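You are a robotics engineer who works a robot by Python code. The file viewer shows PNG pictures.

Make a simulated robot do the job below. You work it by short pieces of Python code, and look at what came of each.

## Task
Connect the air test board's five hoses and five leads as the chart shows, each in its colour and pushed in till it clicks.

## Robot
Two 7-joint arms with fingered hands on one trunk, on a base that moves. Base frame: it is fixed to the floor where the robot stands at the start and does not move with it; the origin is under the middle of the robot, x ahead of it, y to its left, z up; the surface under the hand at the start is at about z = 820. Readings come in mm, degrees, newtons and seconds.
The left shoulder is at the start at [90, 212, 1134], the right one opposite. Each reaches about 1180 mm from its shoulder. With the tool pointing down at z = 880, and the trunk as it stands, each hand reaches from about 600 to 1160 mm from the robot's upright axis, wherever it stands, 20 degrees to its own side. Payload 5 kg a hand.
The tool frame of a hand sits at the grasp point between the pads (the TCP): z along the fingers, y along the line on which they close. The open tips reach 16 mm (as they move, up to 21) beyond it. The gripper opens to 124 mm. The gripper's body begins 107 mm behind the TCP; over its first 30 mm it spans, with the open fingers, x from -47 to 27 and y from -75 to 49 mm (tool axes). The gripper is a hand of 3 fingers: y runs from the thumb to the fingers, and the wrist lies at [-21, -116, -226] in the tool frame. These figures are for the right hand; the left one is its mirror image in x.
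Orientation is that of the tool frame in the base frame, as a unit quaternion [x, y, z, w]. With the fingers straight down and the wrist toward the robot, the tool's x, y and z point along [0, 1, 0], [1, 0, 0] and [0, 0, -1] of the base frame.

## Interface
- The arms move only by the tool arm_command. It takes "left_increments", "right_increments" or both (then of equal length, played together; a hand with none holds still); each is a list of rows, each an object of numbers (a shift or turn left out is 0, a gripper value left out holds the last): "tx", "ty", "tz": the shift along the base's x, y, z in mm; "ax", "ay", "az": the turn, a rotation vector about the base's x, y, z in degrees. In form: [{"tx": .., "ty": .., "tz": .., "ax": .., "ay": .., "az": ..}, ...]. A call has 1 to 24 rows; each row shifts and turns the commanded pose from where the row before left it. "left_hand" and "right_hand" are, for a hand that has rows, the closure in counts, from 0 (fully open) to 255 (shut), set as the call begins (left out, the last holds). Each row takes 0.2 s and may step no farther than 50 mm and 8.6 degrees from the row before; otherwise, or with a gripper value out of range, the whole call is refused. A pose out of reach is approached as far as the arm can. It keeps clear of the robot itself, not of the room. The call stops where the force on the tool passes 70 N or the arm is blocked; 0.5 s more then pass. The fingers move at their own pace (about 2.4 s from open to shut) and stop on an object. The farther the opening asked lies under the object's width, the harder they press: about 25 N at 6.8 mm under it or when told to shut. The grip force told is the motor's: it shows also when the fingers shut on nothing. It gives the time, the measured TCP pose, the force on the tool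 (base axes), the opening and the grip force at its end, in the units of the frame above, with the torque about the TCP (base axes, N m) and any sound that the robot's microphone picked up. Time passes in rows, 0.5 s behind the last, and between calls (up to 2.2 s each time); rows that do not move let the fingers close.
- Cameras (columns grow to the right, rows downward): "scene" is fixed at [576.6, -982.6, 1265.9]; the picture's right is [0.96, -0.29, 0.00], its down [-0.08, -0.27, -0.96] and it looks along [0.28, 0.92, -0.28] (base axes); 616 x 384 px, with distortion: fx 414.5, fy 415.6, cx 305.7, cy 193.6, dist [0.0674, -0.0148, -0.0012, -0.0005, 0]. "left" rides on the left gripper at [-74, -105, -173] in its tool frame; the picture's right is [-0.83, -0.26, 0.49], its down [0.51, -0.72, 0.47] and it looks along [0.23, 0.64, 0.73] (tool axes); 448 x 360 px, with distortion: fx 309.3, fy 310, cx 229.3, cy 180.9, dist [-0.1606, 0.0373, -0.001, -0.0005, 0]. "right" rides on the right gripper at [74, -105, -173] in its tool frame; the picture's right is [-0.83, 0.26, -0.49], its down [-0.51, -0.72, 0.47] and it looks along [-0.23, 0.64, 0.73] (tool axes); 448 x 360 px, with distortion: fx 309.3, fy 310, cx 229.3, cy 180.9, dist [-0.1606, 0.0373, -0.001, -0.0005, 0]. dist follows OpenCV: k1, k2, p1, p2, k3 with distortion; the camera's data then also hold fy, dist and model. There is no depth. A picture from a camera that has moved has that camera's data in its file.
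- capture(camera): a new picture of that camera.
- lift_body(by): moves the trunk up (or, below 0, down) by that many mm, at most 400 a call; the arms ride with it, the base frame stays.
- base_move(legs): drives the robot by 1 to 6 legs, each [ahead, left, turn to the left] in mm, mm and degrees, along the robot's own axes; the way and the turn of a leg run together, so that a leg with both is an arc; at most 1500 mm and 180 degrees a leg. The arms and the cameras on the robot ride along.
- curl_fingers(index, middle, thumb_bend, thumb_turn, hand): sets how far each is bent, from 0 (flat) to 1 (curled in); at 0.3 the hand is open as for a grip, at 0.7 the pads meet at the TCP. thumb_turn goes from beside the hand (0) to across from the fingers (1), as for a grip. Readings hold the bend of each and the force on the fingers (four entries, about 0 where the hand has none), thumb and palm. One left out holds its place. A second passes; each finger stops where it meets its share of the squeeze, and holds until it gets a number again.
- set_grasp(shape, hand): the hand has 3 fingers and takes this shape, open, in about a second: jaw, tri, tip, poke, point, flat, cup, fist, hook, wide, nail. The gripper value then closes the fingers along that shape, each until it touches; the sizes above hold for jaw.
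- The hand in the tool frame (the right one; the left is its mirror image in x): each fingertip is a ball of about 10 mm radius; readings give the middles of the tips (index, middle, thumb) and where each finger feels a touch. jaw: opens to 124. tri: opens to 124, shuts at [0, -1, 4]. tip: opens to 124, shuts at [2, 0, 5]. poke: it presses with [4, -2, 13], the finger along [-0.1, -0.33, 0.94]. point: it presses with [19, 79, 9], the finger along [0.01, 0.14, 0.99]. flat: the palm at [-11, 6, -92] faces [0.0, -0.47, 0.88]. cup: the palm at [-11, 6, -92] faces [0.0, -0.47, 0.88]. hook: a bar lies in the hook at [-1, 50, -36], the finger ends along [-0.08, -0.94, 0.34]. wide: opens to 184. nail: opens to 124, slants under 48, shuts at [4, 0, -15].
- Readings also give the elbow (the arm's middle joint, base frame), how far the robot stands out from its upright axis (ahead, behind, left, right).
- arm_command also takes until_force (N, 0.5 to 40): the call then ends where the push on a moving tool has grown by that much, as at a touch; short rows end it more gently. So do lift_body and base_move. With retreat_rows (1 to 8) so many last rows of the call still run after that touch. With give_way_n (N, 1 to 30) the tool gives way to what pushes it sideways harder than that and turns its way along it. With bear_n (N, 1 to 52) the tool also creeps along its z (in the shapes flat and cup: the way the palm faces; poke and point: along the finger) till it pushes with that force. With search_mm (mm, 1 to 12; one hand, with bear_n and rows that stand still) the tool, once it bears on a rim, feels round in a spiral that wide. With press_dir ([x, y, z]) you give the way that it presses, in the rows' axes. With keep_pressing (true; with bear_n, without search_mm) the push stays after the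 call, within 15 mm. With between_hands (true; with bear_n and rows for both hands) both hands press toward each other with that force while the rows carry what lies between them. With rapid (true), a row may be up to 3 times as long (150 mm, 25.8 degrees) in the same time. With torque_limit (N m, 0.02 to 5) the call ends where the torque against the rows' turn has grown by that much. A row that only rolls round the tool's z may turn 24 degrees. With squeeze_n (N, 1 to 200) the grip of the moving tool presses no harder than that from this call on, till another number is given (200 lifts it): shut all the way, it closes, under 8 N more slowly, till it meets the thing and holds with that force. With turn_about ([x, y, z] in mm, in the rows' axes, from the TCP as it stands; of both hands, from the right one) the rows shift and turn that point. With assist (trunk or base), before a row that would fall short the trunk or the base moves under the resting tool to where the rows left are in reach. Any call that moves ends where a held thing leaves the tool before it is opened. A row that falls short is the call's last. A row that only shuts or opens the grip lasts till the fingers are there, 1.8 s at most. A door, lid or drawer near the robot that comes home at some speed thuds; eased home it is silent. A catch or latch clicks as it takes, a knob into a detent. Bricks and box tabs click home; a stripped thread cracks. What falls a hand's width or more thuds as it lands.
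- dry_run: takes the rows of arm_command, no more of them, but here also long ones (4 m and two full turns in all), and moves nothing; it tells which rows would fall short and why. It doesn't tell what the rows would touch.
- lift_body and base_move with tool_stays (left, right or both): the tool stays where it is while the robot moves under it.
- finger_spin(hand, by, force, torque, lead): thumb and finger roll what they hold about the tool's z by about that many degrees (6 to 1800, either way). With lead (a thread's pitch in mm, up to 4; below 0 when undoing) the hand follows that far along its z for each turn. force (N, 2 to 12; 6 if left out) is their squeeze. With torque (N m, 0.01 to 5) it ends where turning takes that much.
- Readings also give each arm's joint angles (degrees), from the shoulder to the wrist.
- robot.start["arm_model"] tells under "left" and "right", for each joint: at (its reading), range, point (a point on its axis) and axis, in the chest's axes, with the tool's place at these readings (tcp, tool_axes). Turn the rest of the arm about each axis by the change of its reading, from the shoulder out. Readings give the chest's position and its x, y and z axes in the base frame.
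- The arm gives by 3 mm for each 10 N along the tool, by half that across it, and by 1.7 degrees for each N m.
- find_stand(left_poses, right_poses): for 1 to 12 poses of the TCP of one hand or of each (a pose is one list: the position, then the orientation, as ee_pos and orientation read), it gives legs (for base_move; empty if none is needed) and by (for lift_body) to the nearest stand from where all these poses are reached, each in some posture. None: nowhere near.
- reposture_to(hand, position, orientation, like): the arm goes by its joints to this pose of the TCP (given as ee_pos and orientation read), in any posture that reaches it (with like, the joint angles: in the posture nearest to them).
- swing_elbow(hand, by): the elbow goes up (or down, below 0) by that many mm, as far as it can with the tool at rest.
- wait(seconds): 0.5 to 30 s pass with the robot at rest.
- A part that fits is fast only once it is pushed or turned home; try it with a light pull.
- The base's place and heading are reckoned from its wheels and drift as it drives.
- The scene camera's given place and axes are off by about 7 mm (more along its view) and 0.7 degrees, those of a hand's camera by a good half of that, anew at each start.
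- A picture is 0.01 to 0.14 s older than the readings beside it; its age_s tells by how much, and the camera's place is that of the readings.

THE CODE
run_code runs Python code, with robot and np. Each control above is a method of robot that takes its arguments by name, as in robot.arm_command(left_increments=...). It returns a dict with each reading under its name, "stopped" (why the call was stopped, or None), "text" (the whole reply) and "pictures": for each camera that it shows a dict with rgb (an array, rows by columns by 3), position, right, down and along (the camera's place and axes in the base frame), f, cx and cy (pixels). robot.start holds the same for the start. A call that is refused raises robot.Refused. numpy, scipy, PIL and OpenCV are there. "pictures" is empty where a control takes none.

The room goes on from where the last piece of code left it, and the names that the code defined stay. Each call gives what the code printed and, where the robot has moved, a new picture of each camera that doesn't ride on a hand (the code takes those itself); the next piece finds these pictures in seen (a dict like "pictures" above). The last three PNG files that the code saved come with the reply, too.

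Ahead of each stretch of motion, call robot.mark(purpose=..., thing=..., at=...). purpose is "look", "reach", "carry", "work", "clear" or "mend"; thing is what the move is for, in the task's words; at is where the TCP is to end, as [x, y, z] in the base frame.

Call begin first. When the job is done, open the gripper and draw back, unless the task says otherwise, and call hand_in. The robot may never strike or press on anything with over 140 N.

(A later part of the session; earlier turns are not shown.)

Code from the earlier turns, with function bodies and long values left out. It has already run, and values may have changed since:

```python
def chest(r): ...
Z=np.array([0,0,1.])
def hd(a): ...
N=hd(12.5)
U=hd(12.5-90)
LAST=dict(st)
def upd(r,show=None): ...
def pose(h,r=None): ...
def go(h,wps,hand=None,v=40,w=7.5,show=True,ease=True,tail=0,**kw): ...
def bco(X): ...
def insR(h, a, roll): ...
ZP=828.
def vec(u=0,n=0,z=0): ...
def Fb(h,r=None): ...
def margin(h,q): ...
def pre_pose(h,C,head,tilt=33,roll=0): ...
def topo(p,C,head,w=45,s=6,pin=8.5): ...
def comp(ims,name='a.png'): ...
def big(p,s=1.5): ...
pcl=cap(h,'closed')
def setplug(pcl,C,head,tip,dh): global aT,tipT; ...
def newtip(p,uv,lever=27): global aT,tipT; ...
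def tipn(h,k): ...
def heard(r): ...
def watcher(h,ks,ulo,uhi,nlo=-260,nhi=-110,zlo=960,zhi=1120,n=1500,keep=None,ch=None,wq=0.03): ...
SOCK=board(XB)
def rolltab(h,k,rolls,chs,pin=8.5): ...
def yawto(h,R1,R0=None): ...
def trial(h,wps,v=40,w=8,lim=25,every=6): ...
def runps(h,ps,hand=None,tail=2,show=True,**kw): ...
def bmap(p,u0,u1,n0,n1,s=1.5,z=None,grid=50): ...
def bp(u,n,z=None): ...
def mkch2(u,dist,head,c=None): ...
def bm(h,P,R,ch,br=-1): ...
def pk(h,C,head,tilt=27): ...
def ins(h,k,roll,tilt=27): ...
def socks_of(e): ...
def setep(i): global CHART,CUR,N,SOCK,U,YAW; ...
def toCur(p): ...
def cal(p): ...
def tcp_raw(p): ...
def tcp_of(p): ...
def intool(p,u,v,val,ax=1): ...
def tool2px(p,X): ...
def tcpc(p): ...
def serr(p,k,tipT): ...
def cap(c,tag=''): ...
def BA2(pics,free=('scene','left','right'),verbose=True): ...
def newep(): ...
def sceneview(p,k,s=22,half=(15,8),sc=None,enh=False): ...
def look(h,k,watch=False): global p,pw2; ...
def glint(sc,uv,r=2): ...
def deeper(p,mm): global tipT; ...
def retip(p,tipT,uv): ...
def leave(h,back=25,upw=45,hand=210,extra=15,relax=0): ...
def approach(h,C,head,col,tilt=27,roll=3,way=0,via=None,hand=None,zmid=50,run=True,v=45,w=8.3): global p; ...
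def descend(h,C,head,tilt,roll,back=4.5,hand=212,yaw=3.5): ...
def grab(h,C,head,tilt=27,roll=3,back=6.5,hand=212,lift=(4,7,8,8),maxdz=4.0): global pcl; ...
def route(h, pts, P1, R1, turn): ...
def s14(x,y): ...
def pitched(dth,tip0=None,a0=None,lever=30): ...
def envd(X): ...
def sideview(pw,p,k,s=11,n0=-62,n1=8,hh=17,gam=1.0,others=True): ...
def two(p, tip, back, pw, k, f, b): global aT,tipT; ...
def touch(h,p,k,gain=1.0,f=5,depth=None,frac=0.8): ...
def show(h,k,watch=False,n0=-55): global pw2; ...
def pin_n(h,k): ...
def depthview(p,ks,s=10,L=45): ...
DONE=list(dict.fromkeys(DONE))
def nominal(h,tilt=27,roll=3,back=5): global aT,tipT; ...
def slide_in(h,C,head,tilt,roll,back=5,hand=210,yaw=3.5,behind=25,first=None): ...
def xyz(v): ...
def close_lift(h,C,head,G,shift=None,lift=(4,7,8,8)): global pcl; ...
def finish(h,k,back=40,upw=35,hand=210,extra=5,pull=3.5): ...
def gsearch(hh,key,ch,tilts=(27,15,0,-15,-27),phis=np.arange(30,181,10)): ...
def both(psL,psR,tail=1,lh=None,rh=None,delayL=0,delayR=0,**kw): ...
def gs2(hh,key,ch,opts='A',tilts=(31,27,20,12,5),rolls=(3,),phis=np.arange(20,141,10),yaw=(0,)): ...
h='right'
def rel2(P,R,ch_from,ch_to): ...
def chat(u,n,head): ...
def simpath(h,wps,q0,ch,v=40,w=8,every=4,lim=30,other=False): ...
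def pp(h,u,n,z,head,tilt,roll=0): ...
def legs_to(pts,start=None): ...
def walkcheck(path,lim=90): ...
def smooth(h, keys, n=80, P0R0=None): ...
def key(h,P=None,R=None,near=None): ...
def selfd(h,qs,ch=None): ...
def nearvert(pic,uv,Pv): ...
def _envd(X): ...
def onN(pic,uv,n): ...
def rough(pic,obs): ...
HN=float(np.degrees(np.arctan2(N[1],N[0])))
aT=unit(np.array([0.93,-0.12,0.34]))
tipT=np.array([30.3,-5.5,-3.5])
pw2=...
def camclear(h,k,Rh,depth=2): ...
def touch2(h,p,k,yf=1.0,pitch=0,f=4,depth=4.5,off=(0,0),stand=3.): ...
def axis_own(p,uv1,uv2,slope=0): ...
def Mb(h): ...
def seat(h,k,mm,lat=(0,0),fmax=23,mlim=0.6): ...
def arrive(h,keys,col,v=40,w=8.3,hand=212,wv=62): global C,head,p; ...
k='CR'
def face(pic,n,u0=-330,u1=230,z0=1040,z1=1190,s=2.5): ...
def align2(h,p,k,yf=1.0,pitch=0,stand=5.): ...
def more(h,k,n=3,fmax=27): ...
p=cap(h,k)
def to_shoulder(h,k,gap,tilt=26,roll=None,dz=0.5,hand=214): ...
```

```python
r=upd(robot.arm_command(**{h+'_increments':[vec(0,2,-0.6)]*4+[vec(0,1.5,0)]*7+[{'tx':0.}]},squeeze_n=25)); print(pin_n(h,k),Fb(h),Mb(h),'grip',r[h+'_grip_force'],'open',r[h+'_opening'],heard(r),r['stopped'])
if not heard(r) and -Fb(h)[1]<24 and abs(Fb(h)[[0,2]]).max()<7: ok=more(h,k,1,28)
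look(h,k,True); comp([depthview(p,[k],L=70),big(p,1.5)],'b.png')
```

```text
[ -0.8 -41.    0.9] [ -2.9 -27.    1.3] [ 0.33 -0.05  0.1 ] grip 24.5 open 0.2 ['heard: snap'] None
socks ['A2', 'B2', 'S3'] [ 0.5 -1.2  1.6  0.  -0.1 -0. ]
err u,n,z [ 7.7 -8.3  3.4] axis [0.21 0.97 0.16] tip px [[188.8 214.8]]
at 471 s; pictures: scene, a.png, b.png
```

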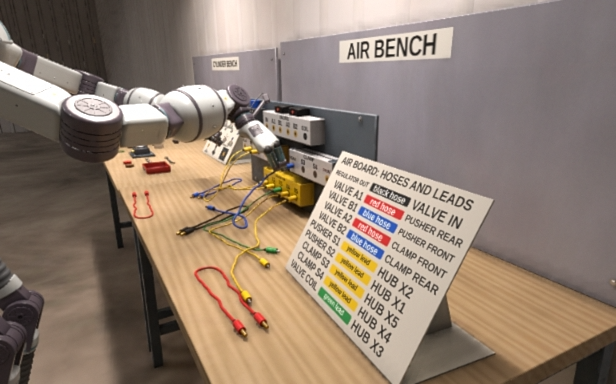

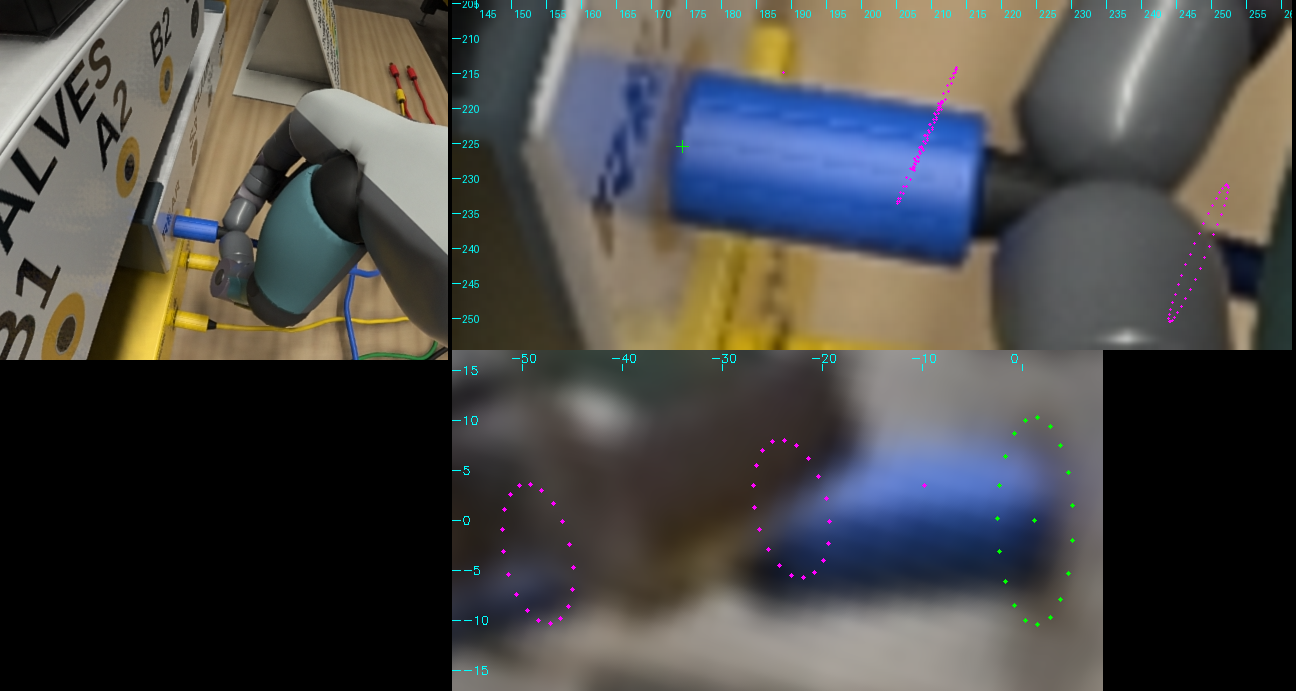

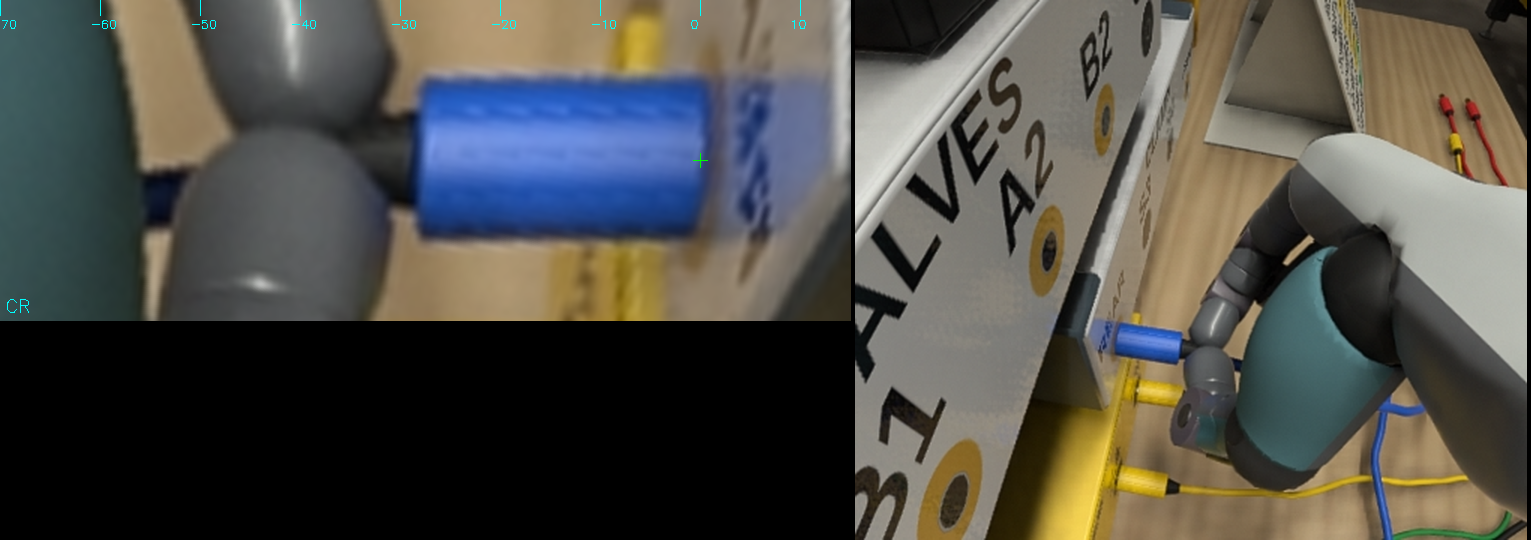

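```python
r=leave(h,back=35,upw=30,extra=5,hand=212,relax=12); DONE.append('CR')
sc=cap('scene'); p=cap(h,'after CR')
DONE.append('B2'); PINL=8.5; nominal('left',27,-3)
chs=[chat(u,-860,hd_) for u,hd_ in((400,HN+5),(520,HN+10))]
for kk,rolls in(('S3',[0,10,20,30]),('S4',[-3,10]),('COIL',[-3]),('CF',[-3])): rolltab('left',kk,rolls,chs)
DONE.remove('B2'); PINL=15
comp([bmap(sc,-400,400,-480,40,s=1.1),big(p,1.5)])
```

```text
t 474.5 stop None P [788.3, 247.7, 998.3] F [0.3, 0.7, 0.5] M [0.0, 0.01, -0.04] open 22.2 grip 0.1
   q [74.7, 29.9, -61.8, 88.0, 22.7, -105.2, 135.8] elb [365.8, 5.0, 1139.5] tips [[5.5, 21.2, -13.9], [-12.2, -4.7, -57.6], [3.0, -22.1, -16.7]] ff [0.0, 0.0, 0.1, 0.0, 0.1, 0.0]
    ["right joints allow a turn about the tool's z of: [40.0, -360.0]"]
S3 roll 0 {'pCR': (11, 'mPIP'), 'cCR': (13, 'mPIP'), 'pB2': (4, 'body'), 'cB2': (-6, 'body')} 18@90 28@110 | 26@90 32@110 |
S3 roll 10 {'pB2': (10, 'iMCP'), 'cB2': (10, 'iMCP')} 16@100 22@120 | 23@100 28@110 |
S3 roll 20 {} 13@110 18@120 | 21@110 22@120 |
S3 roll 30 {} 11@30 13@130 | 20@30 20@30 |
S4 roll -3 {} 16@90 28@110 | 23@90 33@110 |
S4 roll 10 {} 13@100 23@120 | 20@100 24@110 |
COIL roll -3 {'pB2': (5, 'mPIP'), 'cB2': (7, 'mPIP')} 17@100 26@110 | 25@100 33@110 |
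CF roll -3 {} 14@90 26@110 | 20@90 31@110 |
at 474 s; pictures: scene, a.png
```

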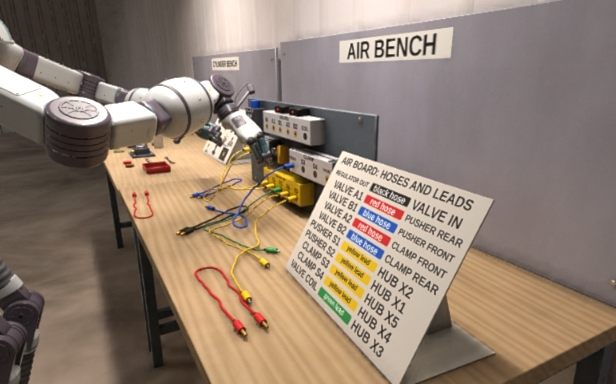

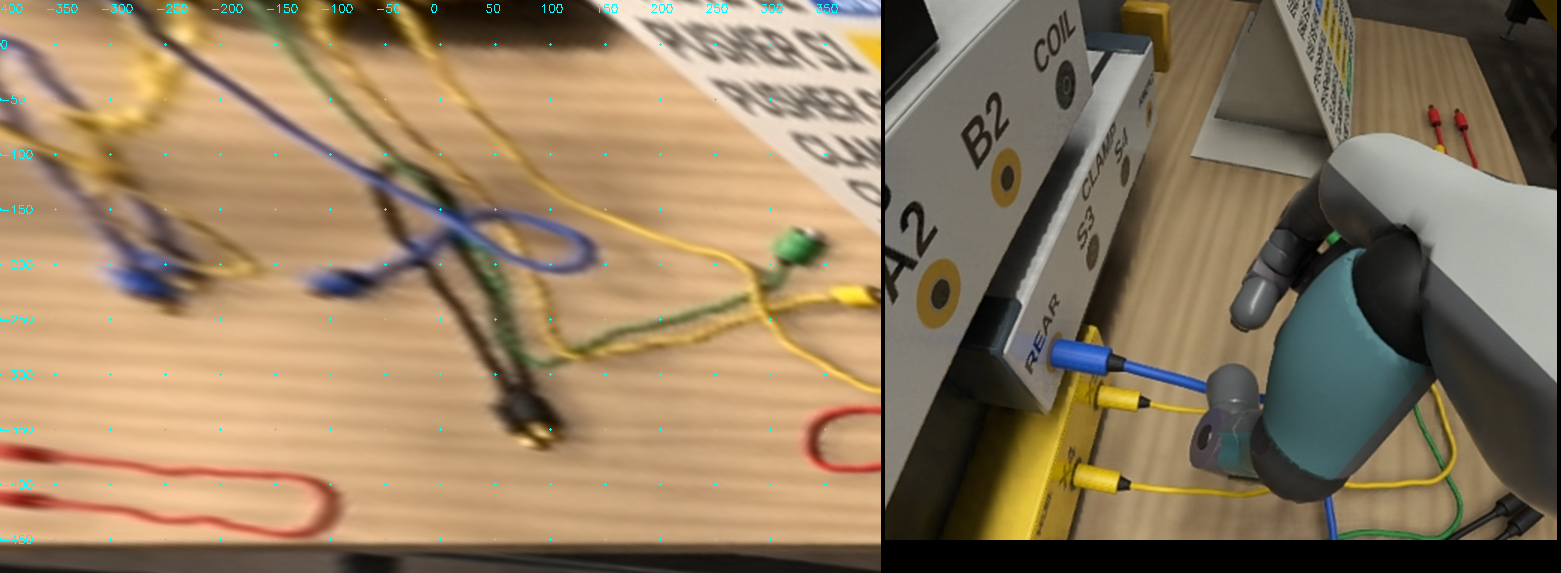

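```python
THING='blue hose to VALVE B2'; PINL=15; k='B2'
C=bp(-88,-218,ZP); head=HN+100
k0=key(h); kp=key(h,*pre_pose(h,C,head,26,3),near=head); print(k0,kp)
ap=[k0,(55,-150,1035,35,28,5),(-20,-200,980,85,26,3),kp]
qs=simpath(h,smooth(h,ap),np.array(LAST[h+'_joint angles']),chest(LAST),v=40,w=8.3,lim=35,every=5,other=True)
if min(margin(h,q) for q in qs)>5: arrive(h,ap,'b')
```

```text
(np.float64(96.4), np.float64(-90.5), np.float64(1013.5), np.float64(7.0), np.float64(25.9), np.float64(5.0)) (np.float64(-42.2), np.float64(-209.9), np.float64(886.0), np.float64(115.2), np.float64(26.0), np.float64(3.0))
   0 [  90. -102. 1020.] [  74.   32.  -62.   92.   23. -104.  134.] m 11 elb [ 235. -571. 1142.]
   5 [  31. -170. 1028.] [ 71.  45. -63. 111.  31. -82. 111.] m 33 elb [ 309. -653. 1156.]
   10 [ -23. -202.  973.] [ 71.  50. -69. 109.  46. -55.  75.] m 35 elb [ 330. -683. 1165.]
   14 [ -42. -210.  886.] [ 72.  47. -77.  96.  73. -39.  32.] m 48 elb [ 316. -663. 1157.]
  min m 11 {}
t 478.3 stop None P [632.0, 354.5, 870.1] F [-0.7, -0.9, 1.1] M [-0.06, 0.0, -0.03] open 22.2 grip 0.0
   q [71.6, 46.9, -76.9, 95.5, 72.7, -39.3, 31.9] elb [287.1, -112.1, 1158.9] tips [[4.9, 19.6, -14.0], [-12.2, -4.7, -57.6], [3.0, -22.1, -16.7]] ff [0.1, 0.0, 0.1, 0.0, 0.1, 0.1]
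    ["right joints allow a turn about the tool's z of: [160.0, -170.0]"]
(array([615.25290401, 391.25406999, 828.        ]), np.float64(124.93731092807607), np.float64(30.711132775611024), np.float64(16.407012630754792))
board [[ -86.3 -216.7  828. ]]
at 478 s; pictures: scene, a.png
```

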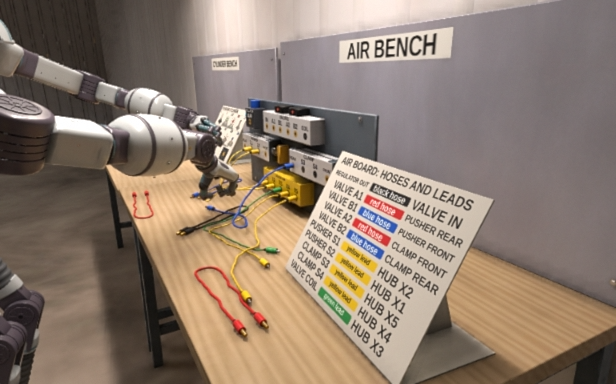

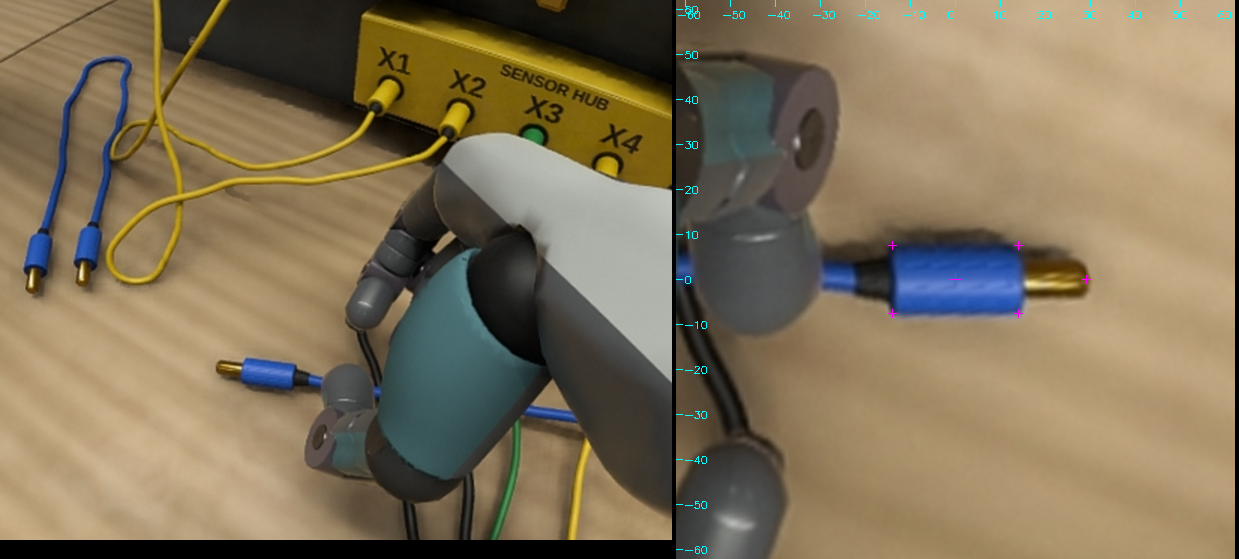

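```python
C=C+0.5*hd(head)
p=grab(h,C,head,25,3,back=5.5,maxdz=1.8)
```

```text
down: above aim [ 0.6  0.5 -0.5] F [0.1, -0.4, 4.9] ff [5.0, 0.0, 0.0, 0.0, 0.2, 0.0] q [69.6, 42.1, -79.4, 91.0, 74.2, -36.7, 24.0] None
closed: dz -1.0 open 9.7 grip 11.7
lifted: open 8.3 grip 11.4 None
at 484 s; pictures: scene, a.png
```

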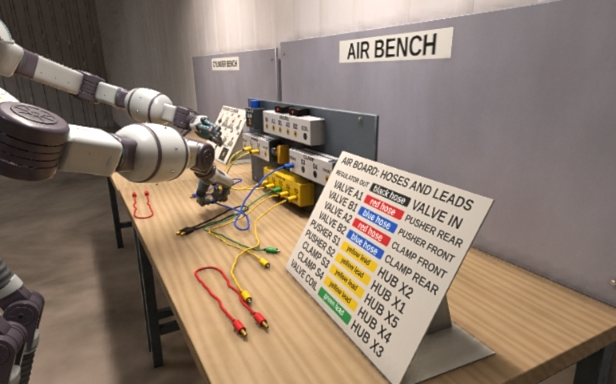

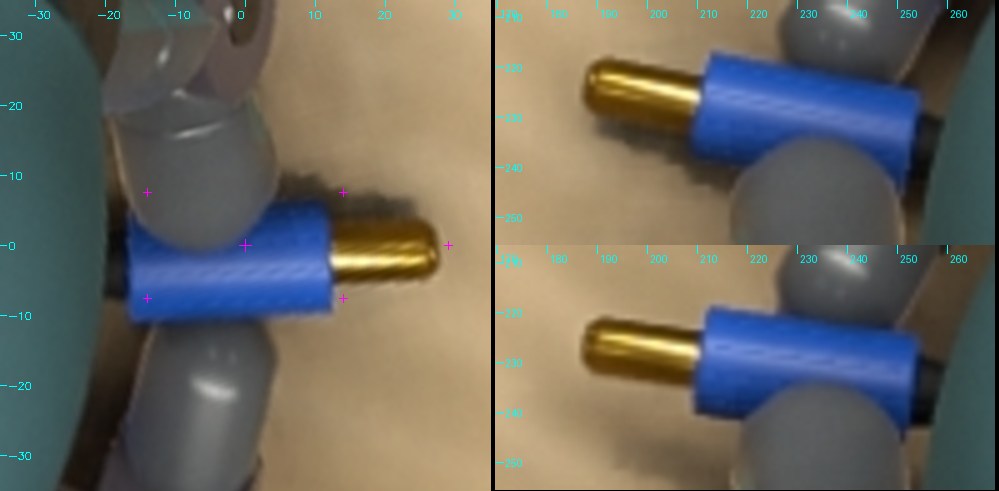

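```python
setplug(pcl,C,head,(27.8,-0.7),2.5); newtip(p,(186.9,225.9),lever=33); deeper(p,0.8); print(tipT.round(1),aT.round(3))
R=insR(h,aT,12); P=SOCK[k]-17*N-R@tipT; kf=key(h,P,R,near=HN); k0=key(h,near=120); print(k0,kf)
t2=[k0,(-72,-235,950,106,37,3),(-12,-240,1065,72,47,5),(80,-170,1112,32,36,9),(113,-95,1092,kf[3]+2,kf[4]+1,kf[5]),kf]
qs=simpath(h,smooth(h,t2),np.array(LAST[h+'_joint angles']),chest(LAST),v=26,w=6,lim=30,every=6,other=True)
if min(margin(h,q) for q in qs)>5:
    robot.mark(purpose='carry',thing=THING,at=list(map(float,P+32*N)))
    r=go(h,smooth(h,t2),v=26,w=6,tail=2); look(h,k,True)
    sc=cap('scene'); comp([big(pw2,1.5),sideview(sc,p,k,s=10,n0=-75,hh=20,gam=.7)],'b.png')
```

```text
tipT [34.1 -4.5  0.9] aT [ 0.9   -0.108  0.422] px [[187.3 222.6]]
[33.  -6.   2.4] [ 0.878 -0.164  0.45 ]
(np.float64(-80.9), np.float64(-216.7), np.float64(854.0), np.float64(121.5), np.float64(24.9), np.float64(2.9)) (np.float64(113.8), np.float64(-51.3), np.float64(1085.4), np.float64(5.5), np.float64(25.1), np.float64(11.8))
   0 [ -81. -220.  868.] [ 71.  44. -78.  95.  74. -39.  28.] m 49 elb [ 300. -651. 1142.]
   6 [ -51. -238. 1010.] [ 66.  55. -66. 114.  53. -40.  78.] m 30 elb [ 351. -730. 1166.]
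   12 [  23. -225. 1090.] [ 63.  56. -55. 123.  32. -67. 117.] m 21 elb [ 353. -739. 1162.]
   18 [  95. -148. 1108.] [  74.   42.  -55.  107.   31. -100.  130.] m 15 elb [ 293. -623. 1165.]
   23 [ 114.  -51. 1085.] [  80.   28.  -57.   81.   30. -105.  132.] m 10 elb [ 215. -534. 1180.]
  min m 8 {}
t 488.8 stop None P [830.9, 244.7, 1068.8] F [0.3, 0.4, 0.0] M [0.02, -0.03, -0.06] open 6.8 grip 11.4
   q [80.3, 28.0, -56.7, 80.7, 29.9, -104.6, 131.8] elb [387.8, 18.2, 1181.2] tips [[7.8, 11.9, -14.9], [-12.5, -2.6, -71.8], [4.7, -15.0, -16.3]] ff [19.0, 0.0, 0.0, 0.1, 17.4, 0.1]
    ["right joints allow a turn about the tool's z of: [50.0, -120.0]"]
t 489.5 stop None P [830.8, 244.4, 1068.8] F [0.5, 0.1, -0.6] M [0.01, -0.04, 0.01] open 6.7 grip 10.7
   q [80.3, 28.1, -56.7, 80.9, 29.8, -104.5, 131.9] elb [387.0, 16.8, 1180.3] tips [[6.4, 13.4, -14.2], [-12.5, -2.6, -71.8], [5.9, -14.1, -15.7]] ff [9.1, 0.0, 0.0, 0.0, 8.3, 0.0]
    ["right joints allow a turn about the tool's z of: [50.0, -120.0]"]
socks ['A2', 'B2', 'COIL'] [ 0.6 -0.2 -0.1 -0.  -0.  -0. ]
err u,n,z [  1.1 -17.2   0.1] axis [ 0.  1. -0.] tip px [[186.9 225.9]]
at 491 s; pictures: scene, a.png, b.png
```

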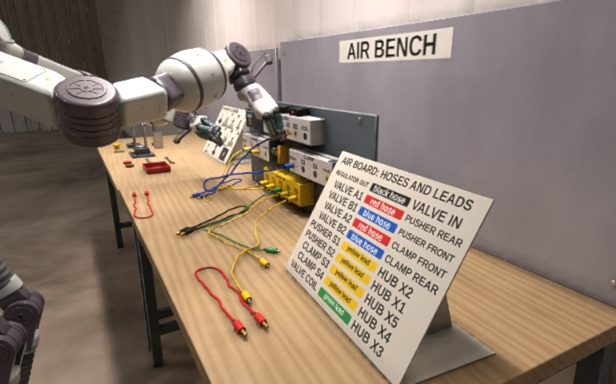

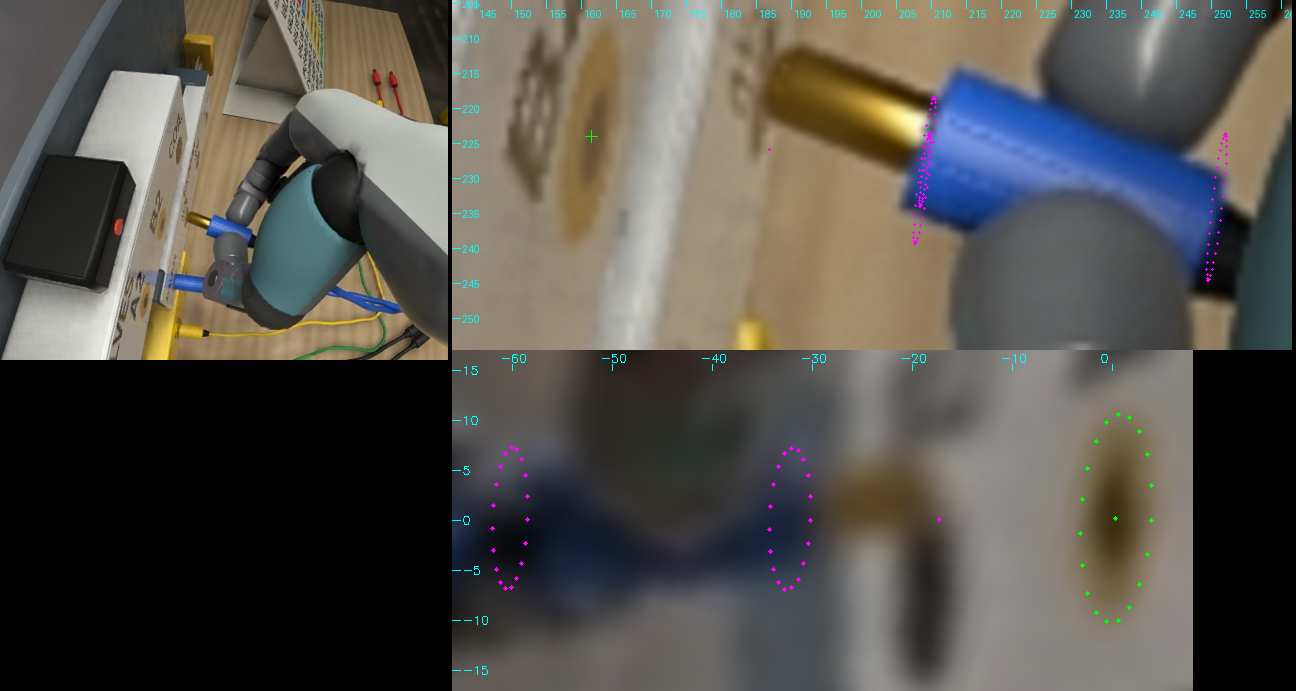

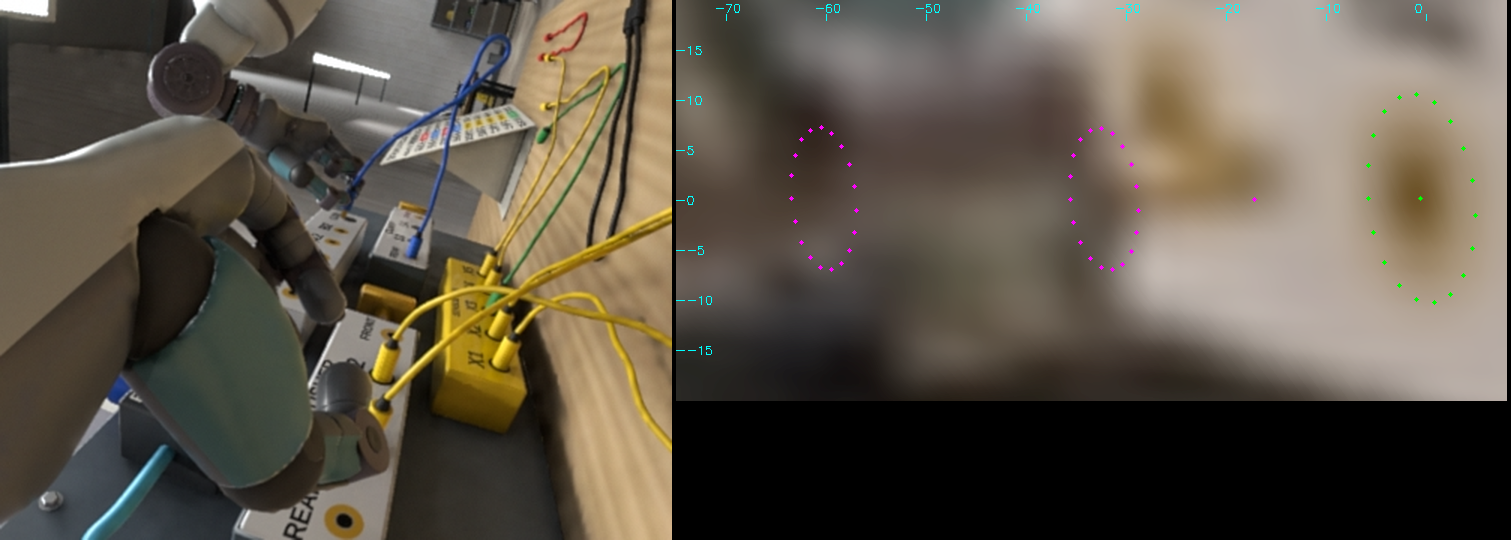

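```python
two(p,(187,215.4),(251.5,241.5),pw2,k,(-20,2.4),(-58,-2.6))
r=align2(h,p,k,1.0,6,5); look(h,k,True)
```

```text
tipT [36.6 -1.  -1. ] aT [0.961 0.016 0.274] axis [0.216 0.965 0.151] err [  7.2 -16.5   3.6]
None [ 0.3 -0.1  0.3] 11.3 [82.2, 28.4, -57.0, 77.4, 34.6, -100.7, 117.3]
socks ['COIL'] [ 1.2  0.7  0.1  0.  -0.1 -0. ]
err u,n,z [ 0.3 -5.5  0.3] axis [0.   1.   0.05] tip px [[187.  215.4]]
at 493 s; pictures: scene, a.png
```

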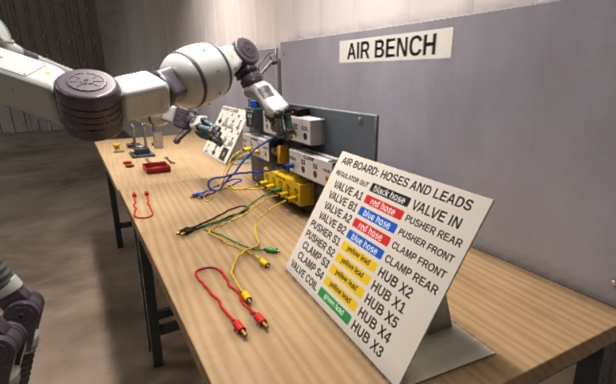

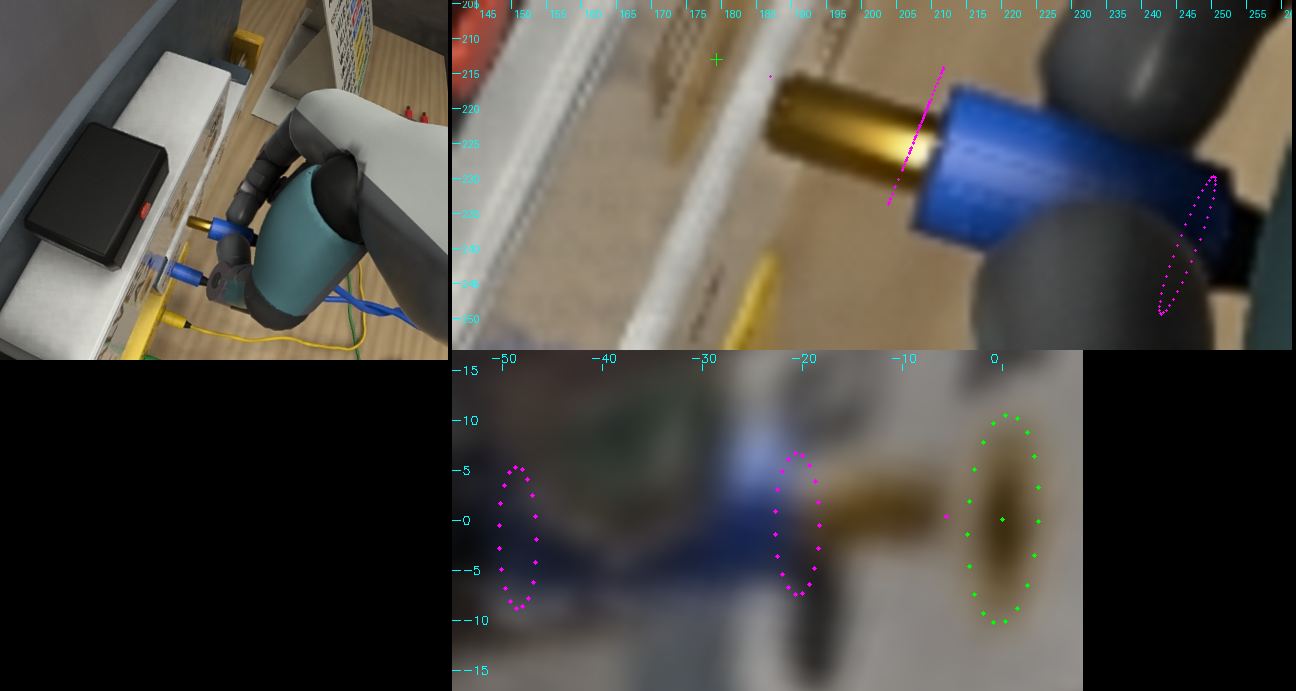

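```python
p['dd']=np.array([0.6,-0.2,-0.1,0,0,0.])
two(p,(186.6,219.5),(254,240.3),pw2,k,(-8,1.2),(-48,-1.5))
r=touch2(h,p,k,1.0,1.5,f=6,depth=9,stand=2.)
look(h,k,True)
```

```text
tipT [35.7 -3.8 -0.8] aT [ 0.955 -0.074  0.287] axis [-0.088  0.995  0.056] err [-2.  -5.3  1. ]
touch stopped in row 9 (ri [-3.3  4.6 -2.3] [ 1.2 -1.3 -1.8] grip 23.9 []
socks [] [0. 0. 0. 0. 0. 0.]
err u,n,z [-1.8  3.5 -0.5] axis [-0.01  1.    0.03] tip px [[186.6 219.5]]
at 497 s; pictures: scene, a.png
```

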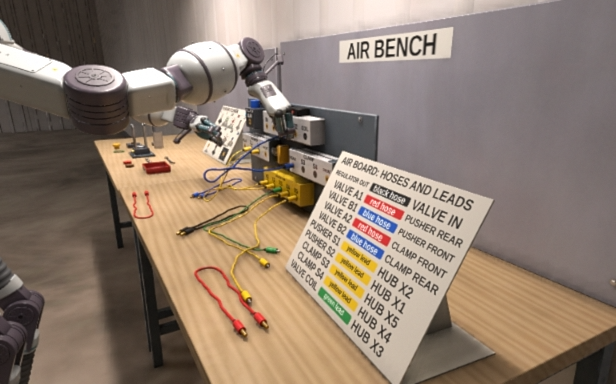

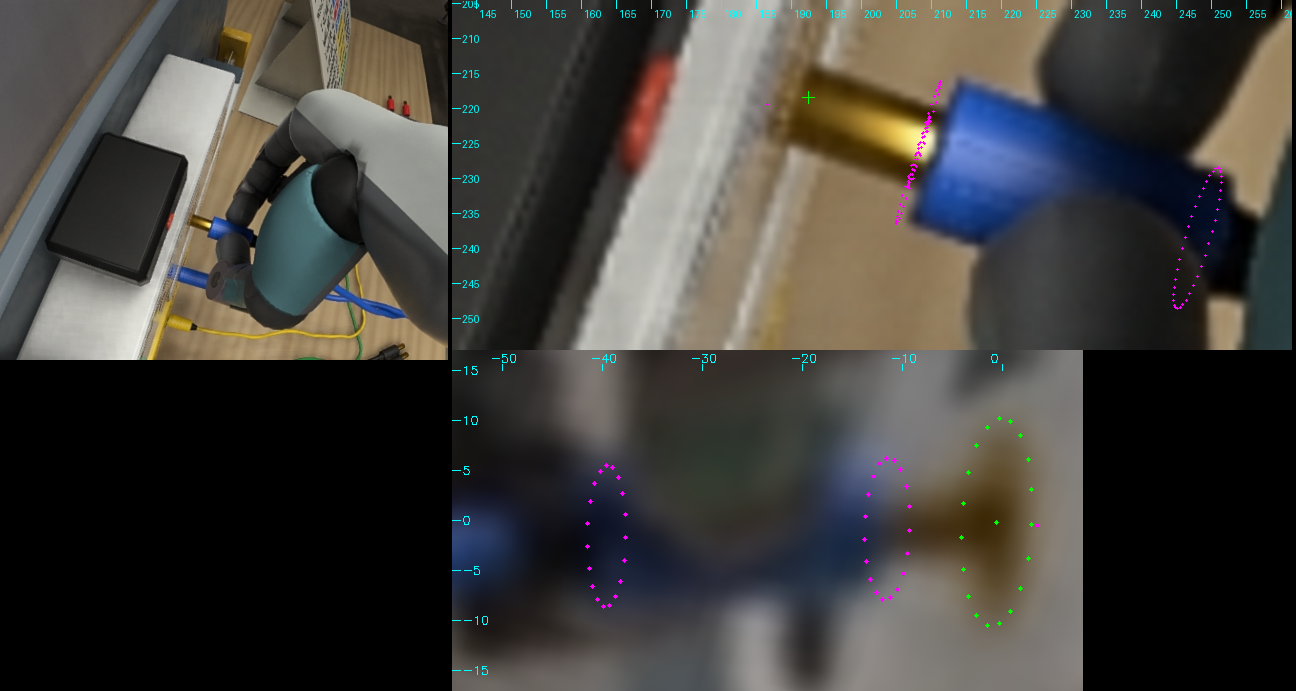

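```python
ok=seat(h,k,12,(1.0,0.8))
look(h,k,True); comp([depthview(p,[k],L=70),big(p,1.5)],'b.png')
```

```text
seat [-0.4 13.3 -0.1] [ 1.  -6.2 -1.2] [ 0.09  0.01 -0.02] grip 25.1 [] None
seat [-1.  15.6  0.2] [ 0.7 -9.9 -1.5] [ 0.11  0.06 -0.03] grip 25.2 [] None
socks [] [0. 0. 0. 0. 0. 0.]
err u,n,z [-0.5 15.1  1.2] axis [-0.01  1.    0.03] tip px [[186.6 219.5]]
at 499 s; pictures: scene, a.png, b.png
```

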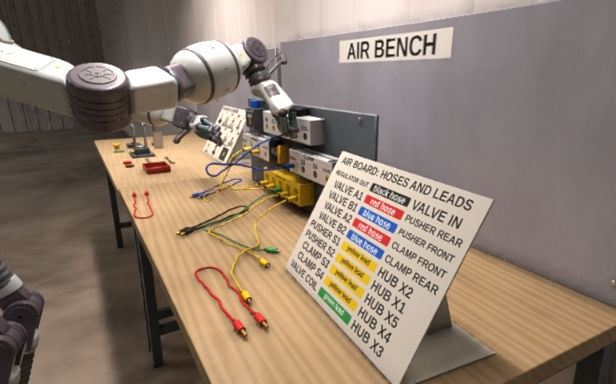

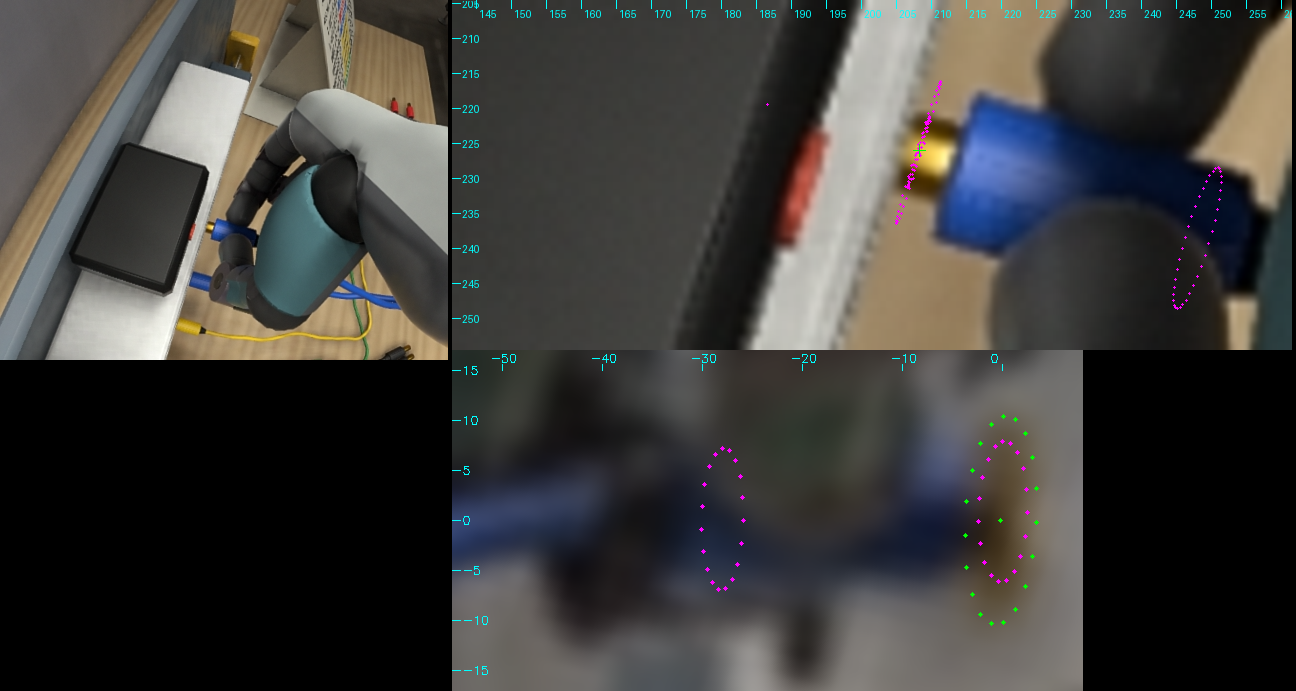

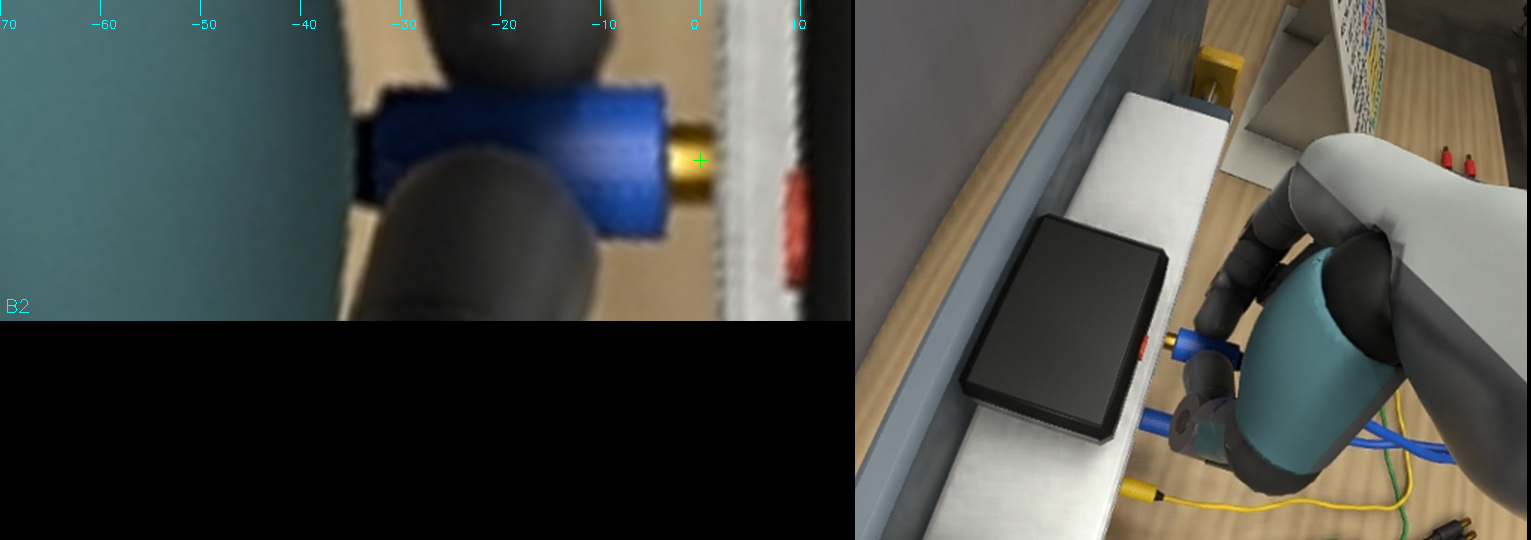

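```python
import inspect
robot.mark(purpose='work',thing=THING,at=list(map(float,pose(h)[0]+6*N)))
print(more(h,k,2,25))
```

```text
[-1.2 17.1  0. ] [ -0.5 -13.   -0.2] [ 0.2   0.01 -0.01] grip 24.5 open 7.0 [] None
[-0.7 20.1  0.4] [ -0.4 -13.8  -1.2] [ 0.17 -0.01 -0.07] grip 25.9 open 7.0 ['heard: snap'] None
True
at 501 s; pictures: scene
```

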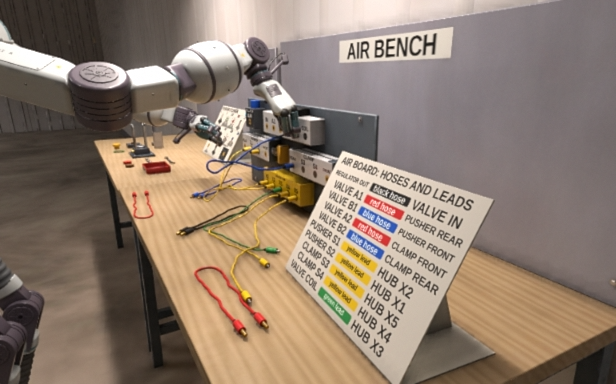

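```python
print(finish(h,k)); print(DONE)
pl=cap('left','B2 after'); pr=cap('right','B2 after')
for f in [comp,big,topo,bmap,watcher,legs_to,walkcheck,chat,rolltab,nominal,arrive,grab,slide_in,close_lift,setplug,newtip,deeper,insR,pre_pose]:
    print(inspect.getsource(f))
```

```text
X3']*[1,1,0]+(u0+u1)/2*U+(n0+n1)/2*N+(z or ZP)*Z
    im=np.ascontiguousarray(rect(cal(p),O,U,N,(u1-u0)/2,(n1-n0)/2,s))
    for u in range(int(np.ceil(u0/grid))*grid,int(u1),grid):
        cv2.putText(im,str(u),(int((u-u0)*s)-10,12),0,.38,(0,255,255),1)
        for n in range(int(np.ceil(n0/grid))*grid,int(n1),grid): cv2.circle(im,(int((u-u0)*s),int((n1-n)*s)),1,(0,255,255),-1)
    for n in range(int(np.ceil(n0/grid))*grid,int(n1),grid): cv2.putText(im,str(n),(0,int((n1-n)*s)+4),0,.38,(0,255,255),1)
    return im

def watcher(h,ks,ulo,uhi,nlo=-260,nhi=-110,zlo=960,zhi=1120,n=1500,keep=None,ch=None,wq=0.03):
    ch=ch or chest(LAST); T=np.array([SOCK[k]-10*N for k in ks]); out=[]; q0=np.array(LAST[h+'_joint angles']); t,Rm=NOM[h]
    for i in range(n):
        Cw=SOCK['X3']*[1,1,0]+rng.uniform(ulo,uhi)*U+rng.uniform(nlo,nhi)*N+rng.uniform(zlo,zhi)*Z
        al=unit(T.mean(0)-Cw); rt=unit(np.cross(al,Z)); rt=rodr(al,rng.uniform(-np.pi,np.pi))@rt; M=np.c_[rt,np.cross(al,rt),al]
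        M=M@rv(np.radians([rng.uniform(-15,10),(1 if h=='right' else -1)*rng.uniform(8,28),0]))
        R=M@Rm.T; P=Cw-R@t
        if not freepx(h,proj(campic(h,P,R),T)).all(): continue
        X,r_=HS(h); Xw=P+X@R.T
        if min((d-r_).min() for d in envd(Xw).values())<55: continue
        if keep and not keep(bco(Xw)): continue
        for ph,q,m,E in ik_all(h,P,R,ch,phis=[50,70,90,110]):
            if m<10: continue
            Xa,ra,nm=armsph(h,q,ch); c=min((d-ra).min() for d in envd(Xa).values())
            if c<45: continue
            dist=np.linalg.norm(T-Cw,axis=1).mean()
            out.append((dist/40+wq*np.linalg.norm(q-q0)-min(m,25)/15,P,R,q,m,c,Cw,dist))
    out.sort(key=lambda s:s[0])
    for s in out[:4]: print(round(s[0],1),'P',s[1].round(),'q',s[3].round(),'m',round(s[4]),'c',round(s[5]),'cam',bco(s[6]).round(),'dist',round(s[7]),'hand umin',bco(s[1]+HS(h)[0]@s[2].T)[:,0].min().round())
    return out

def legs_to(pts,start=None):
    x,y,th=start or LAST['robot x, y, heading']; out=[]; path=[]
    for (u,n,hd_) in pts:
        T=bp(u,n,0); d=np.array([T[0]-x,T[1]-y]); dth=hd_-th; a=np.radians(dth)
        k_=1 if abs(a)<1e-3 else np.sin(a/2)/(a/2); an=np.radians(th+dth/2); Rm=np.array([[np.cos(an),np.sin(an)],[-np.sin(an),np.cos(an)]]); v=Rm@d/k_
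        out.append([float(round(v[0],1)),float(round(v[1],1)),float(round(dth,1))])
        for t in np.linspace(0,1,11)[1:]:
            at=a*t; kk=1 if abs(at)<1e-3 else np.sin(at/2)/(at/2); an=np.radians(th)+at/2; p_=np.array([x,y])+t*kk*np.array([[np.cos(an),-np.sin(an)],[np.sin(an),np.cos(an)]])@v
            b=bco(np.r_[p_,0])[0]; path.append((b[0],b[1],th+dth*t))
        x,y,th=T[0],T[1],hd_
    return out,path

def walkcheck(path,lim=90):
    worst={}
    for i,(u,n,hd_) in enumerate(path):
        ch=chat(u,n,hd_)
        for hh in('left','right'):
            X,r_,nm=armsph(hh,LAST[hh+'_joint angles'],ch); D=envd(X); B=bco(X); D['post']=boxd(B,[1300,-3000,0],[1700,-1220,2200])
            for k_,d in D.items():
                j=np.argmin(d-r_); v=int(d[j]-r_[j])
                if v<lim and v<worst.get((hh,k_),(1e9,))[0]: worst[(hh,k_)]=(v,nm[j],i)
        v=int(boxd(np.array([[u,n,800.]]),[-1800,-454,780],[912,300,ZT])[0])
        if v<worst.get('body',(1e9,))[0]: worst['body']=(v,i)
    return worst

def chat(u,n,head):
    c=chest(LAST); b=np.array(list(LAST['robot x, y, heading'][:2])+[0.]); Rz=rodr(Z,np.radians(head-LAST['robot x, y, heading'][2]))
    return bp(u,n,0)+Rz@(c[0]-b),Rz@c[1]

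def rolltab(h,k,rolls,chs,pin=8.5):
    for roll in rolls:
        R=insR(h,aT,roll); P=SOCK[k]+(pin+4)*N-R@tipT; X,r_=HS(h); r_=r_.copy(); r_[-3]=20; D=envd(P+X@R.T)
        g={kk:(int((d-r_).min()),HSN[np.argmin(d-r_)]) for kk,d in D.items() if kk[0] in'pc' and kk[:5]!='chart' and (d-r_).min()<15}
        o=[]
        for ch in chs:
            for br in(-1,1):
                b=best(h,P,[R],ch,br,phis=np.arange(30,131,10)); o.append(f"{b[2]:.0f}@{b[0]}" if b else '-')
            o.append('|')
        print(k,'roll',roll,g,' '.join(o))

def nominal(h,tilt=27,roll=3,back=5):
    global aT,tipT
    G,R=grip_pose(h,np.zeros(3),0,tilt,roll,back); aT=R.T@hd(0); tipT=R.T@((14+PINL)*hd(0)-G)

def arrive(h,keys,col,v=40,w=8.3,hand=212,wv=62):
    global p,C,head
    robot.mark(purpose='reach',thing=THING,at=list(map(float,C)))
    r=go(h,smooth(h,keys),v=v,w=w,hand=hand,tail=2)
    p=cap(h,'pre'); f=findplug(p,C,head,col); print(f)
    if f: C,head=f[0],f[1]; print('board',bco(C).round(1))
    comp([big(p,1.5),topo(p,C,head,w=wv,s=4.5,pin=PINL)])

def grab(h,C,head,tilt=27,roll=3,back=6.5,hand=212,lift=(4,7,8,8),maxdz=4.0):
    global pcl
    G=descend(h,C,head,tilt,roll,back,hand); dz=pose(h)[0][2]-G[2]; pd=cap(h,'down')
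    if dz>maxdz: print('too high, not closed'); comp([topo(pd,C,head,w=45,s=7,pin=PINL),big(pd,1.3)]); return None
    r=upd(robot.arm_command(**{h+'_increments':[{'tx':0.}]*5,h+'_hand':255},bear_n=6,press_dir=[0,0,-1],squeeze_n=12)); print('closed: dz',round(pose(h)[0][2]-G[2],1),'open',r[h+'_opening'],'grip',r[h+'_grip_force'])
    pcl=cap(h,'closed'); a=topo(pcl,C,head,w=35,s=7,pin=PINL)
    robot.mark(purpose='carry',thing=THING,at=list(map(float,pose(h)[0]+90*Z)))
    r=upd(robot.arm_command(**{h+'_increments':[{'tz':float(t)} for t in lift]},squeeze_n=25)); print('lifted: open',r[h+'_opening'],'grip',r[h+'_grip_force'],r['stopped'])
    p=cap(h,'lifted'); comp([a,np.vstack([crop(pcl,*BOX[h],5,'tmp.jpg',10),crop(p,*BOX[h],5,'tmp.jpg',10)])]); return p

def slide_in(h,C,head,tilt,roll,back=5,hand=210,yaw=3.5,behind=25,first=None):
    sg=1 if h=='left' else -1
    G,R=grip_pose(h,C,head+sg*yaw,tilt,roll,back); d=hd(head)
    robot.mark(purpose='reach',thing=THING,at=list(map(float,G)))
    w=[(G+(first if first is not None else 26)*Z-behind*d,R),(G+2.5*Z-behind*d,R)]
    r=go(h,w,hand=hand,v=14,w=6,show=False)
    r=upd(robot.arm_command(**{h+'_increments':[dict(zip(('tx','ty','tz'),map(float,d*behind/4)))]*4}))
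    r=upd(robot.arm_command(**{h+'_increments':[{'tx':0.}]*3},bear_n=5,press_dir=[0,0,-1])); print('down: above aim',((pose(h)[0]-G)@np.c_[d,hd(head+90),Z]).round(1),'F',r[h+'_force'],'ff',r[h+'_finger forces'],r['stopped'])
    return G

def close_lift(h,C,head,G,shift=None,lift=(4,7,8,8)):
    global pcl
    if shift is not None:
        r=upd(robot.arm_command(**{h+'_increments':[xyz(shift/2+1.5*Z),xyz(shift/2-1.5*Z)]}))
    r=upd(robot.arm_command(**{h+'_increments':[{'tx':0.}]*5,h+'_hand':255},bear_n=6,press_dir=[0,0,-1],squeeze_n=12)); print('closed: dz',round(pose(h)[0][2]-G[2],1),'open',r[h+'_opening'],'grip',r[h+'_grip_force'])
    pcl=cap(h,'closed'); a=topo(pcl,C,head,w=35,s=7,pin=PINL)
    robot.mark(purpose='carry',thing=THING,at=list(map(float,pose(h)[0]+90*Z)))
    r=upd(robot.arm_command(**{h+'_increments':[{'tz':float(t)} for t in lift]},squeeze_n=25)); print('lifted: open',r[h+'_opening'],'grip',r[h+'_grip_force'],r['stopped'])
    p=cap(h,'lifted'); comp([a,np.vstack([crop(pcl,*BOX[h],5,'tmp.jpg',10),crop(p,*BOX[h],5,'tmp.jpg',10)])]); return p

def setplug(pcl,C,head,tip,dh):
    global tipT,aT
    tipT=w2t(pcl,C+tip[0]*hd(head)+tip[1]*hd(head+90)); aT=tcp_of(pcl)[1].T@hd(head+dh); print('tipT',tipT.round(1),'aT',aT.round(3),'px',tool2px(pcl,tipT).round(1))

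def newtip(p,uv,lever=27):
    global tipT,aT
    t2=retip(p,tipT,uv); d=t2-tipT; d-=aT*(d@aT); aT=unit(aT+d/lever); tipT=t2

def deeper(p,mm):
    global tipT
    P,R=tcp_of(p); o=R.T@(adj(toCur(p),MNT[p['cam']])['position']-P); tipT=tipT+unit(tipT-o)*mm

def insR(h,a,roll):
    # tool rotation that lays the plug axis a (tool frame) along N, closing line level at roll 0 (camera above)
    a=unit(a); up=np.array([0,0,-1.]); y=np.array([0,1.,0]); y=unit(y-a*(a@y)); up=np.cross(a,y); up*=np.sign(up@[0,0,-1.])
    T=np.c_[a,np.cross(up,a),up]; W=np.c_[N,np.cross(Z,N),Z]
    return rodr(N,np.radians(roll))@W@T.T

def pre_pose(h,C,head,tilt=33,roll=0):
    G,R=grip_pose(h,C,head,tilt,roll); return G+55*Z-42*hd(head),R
at 505 s; pictures: scene
```

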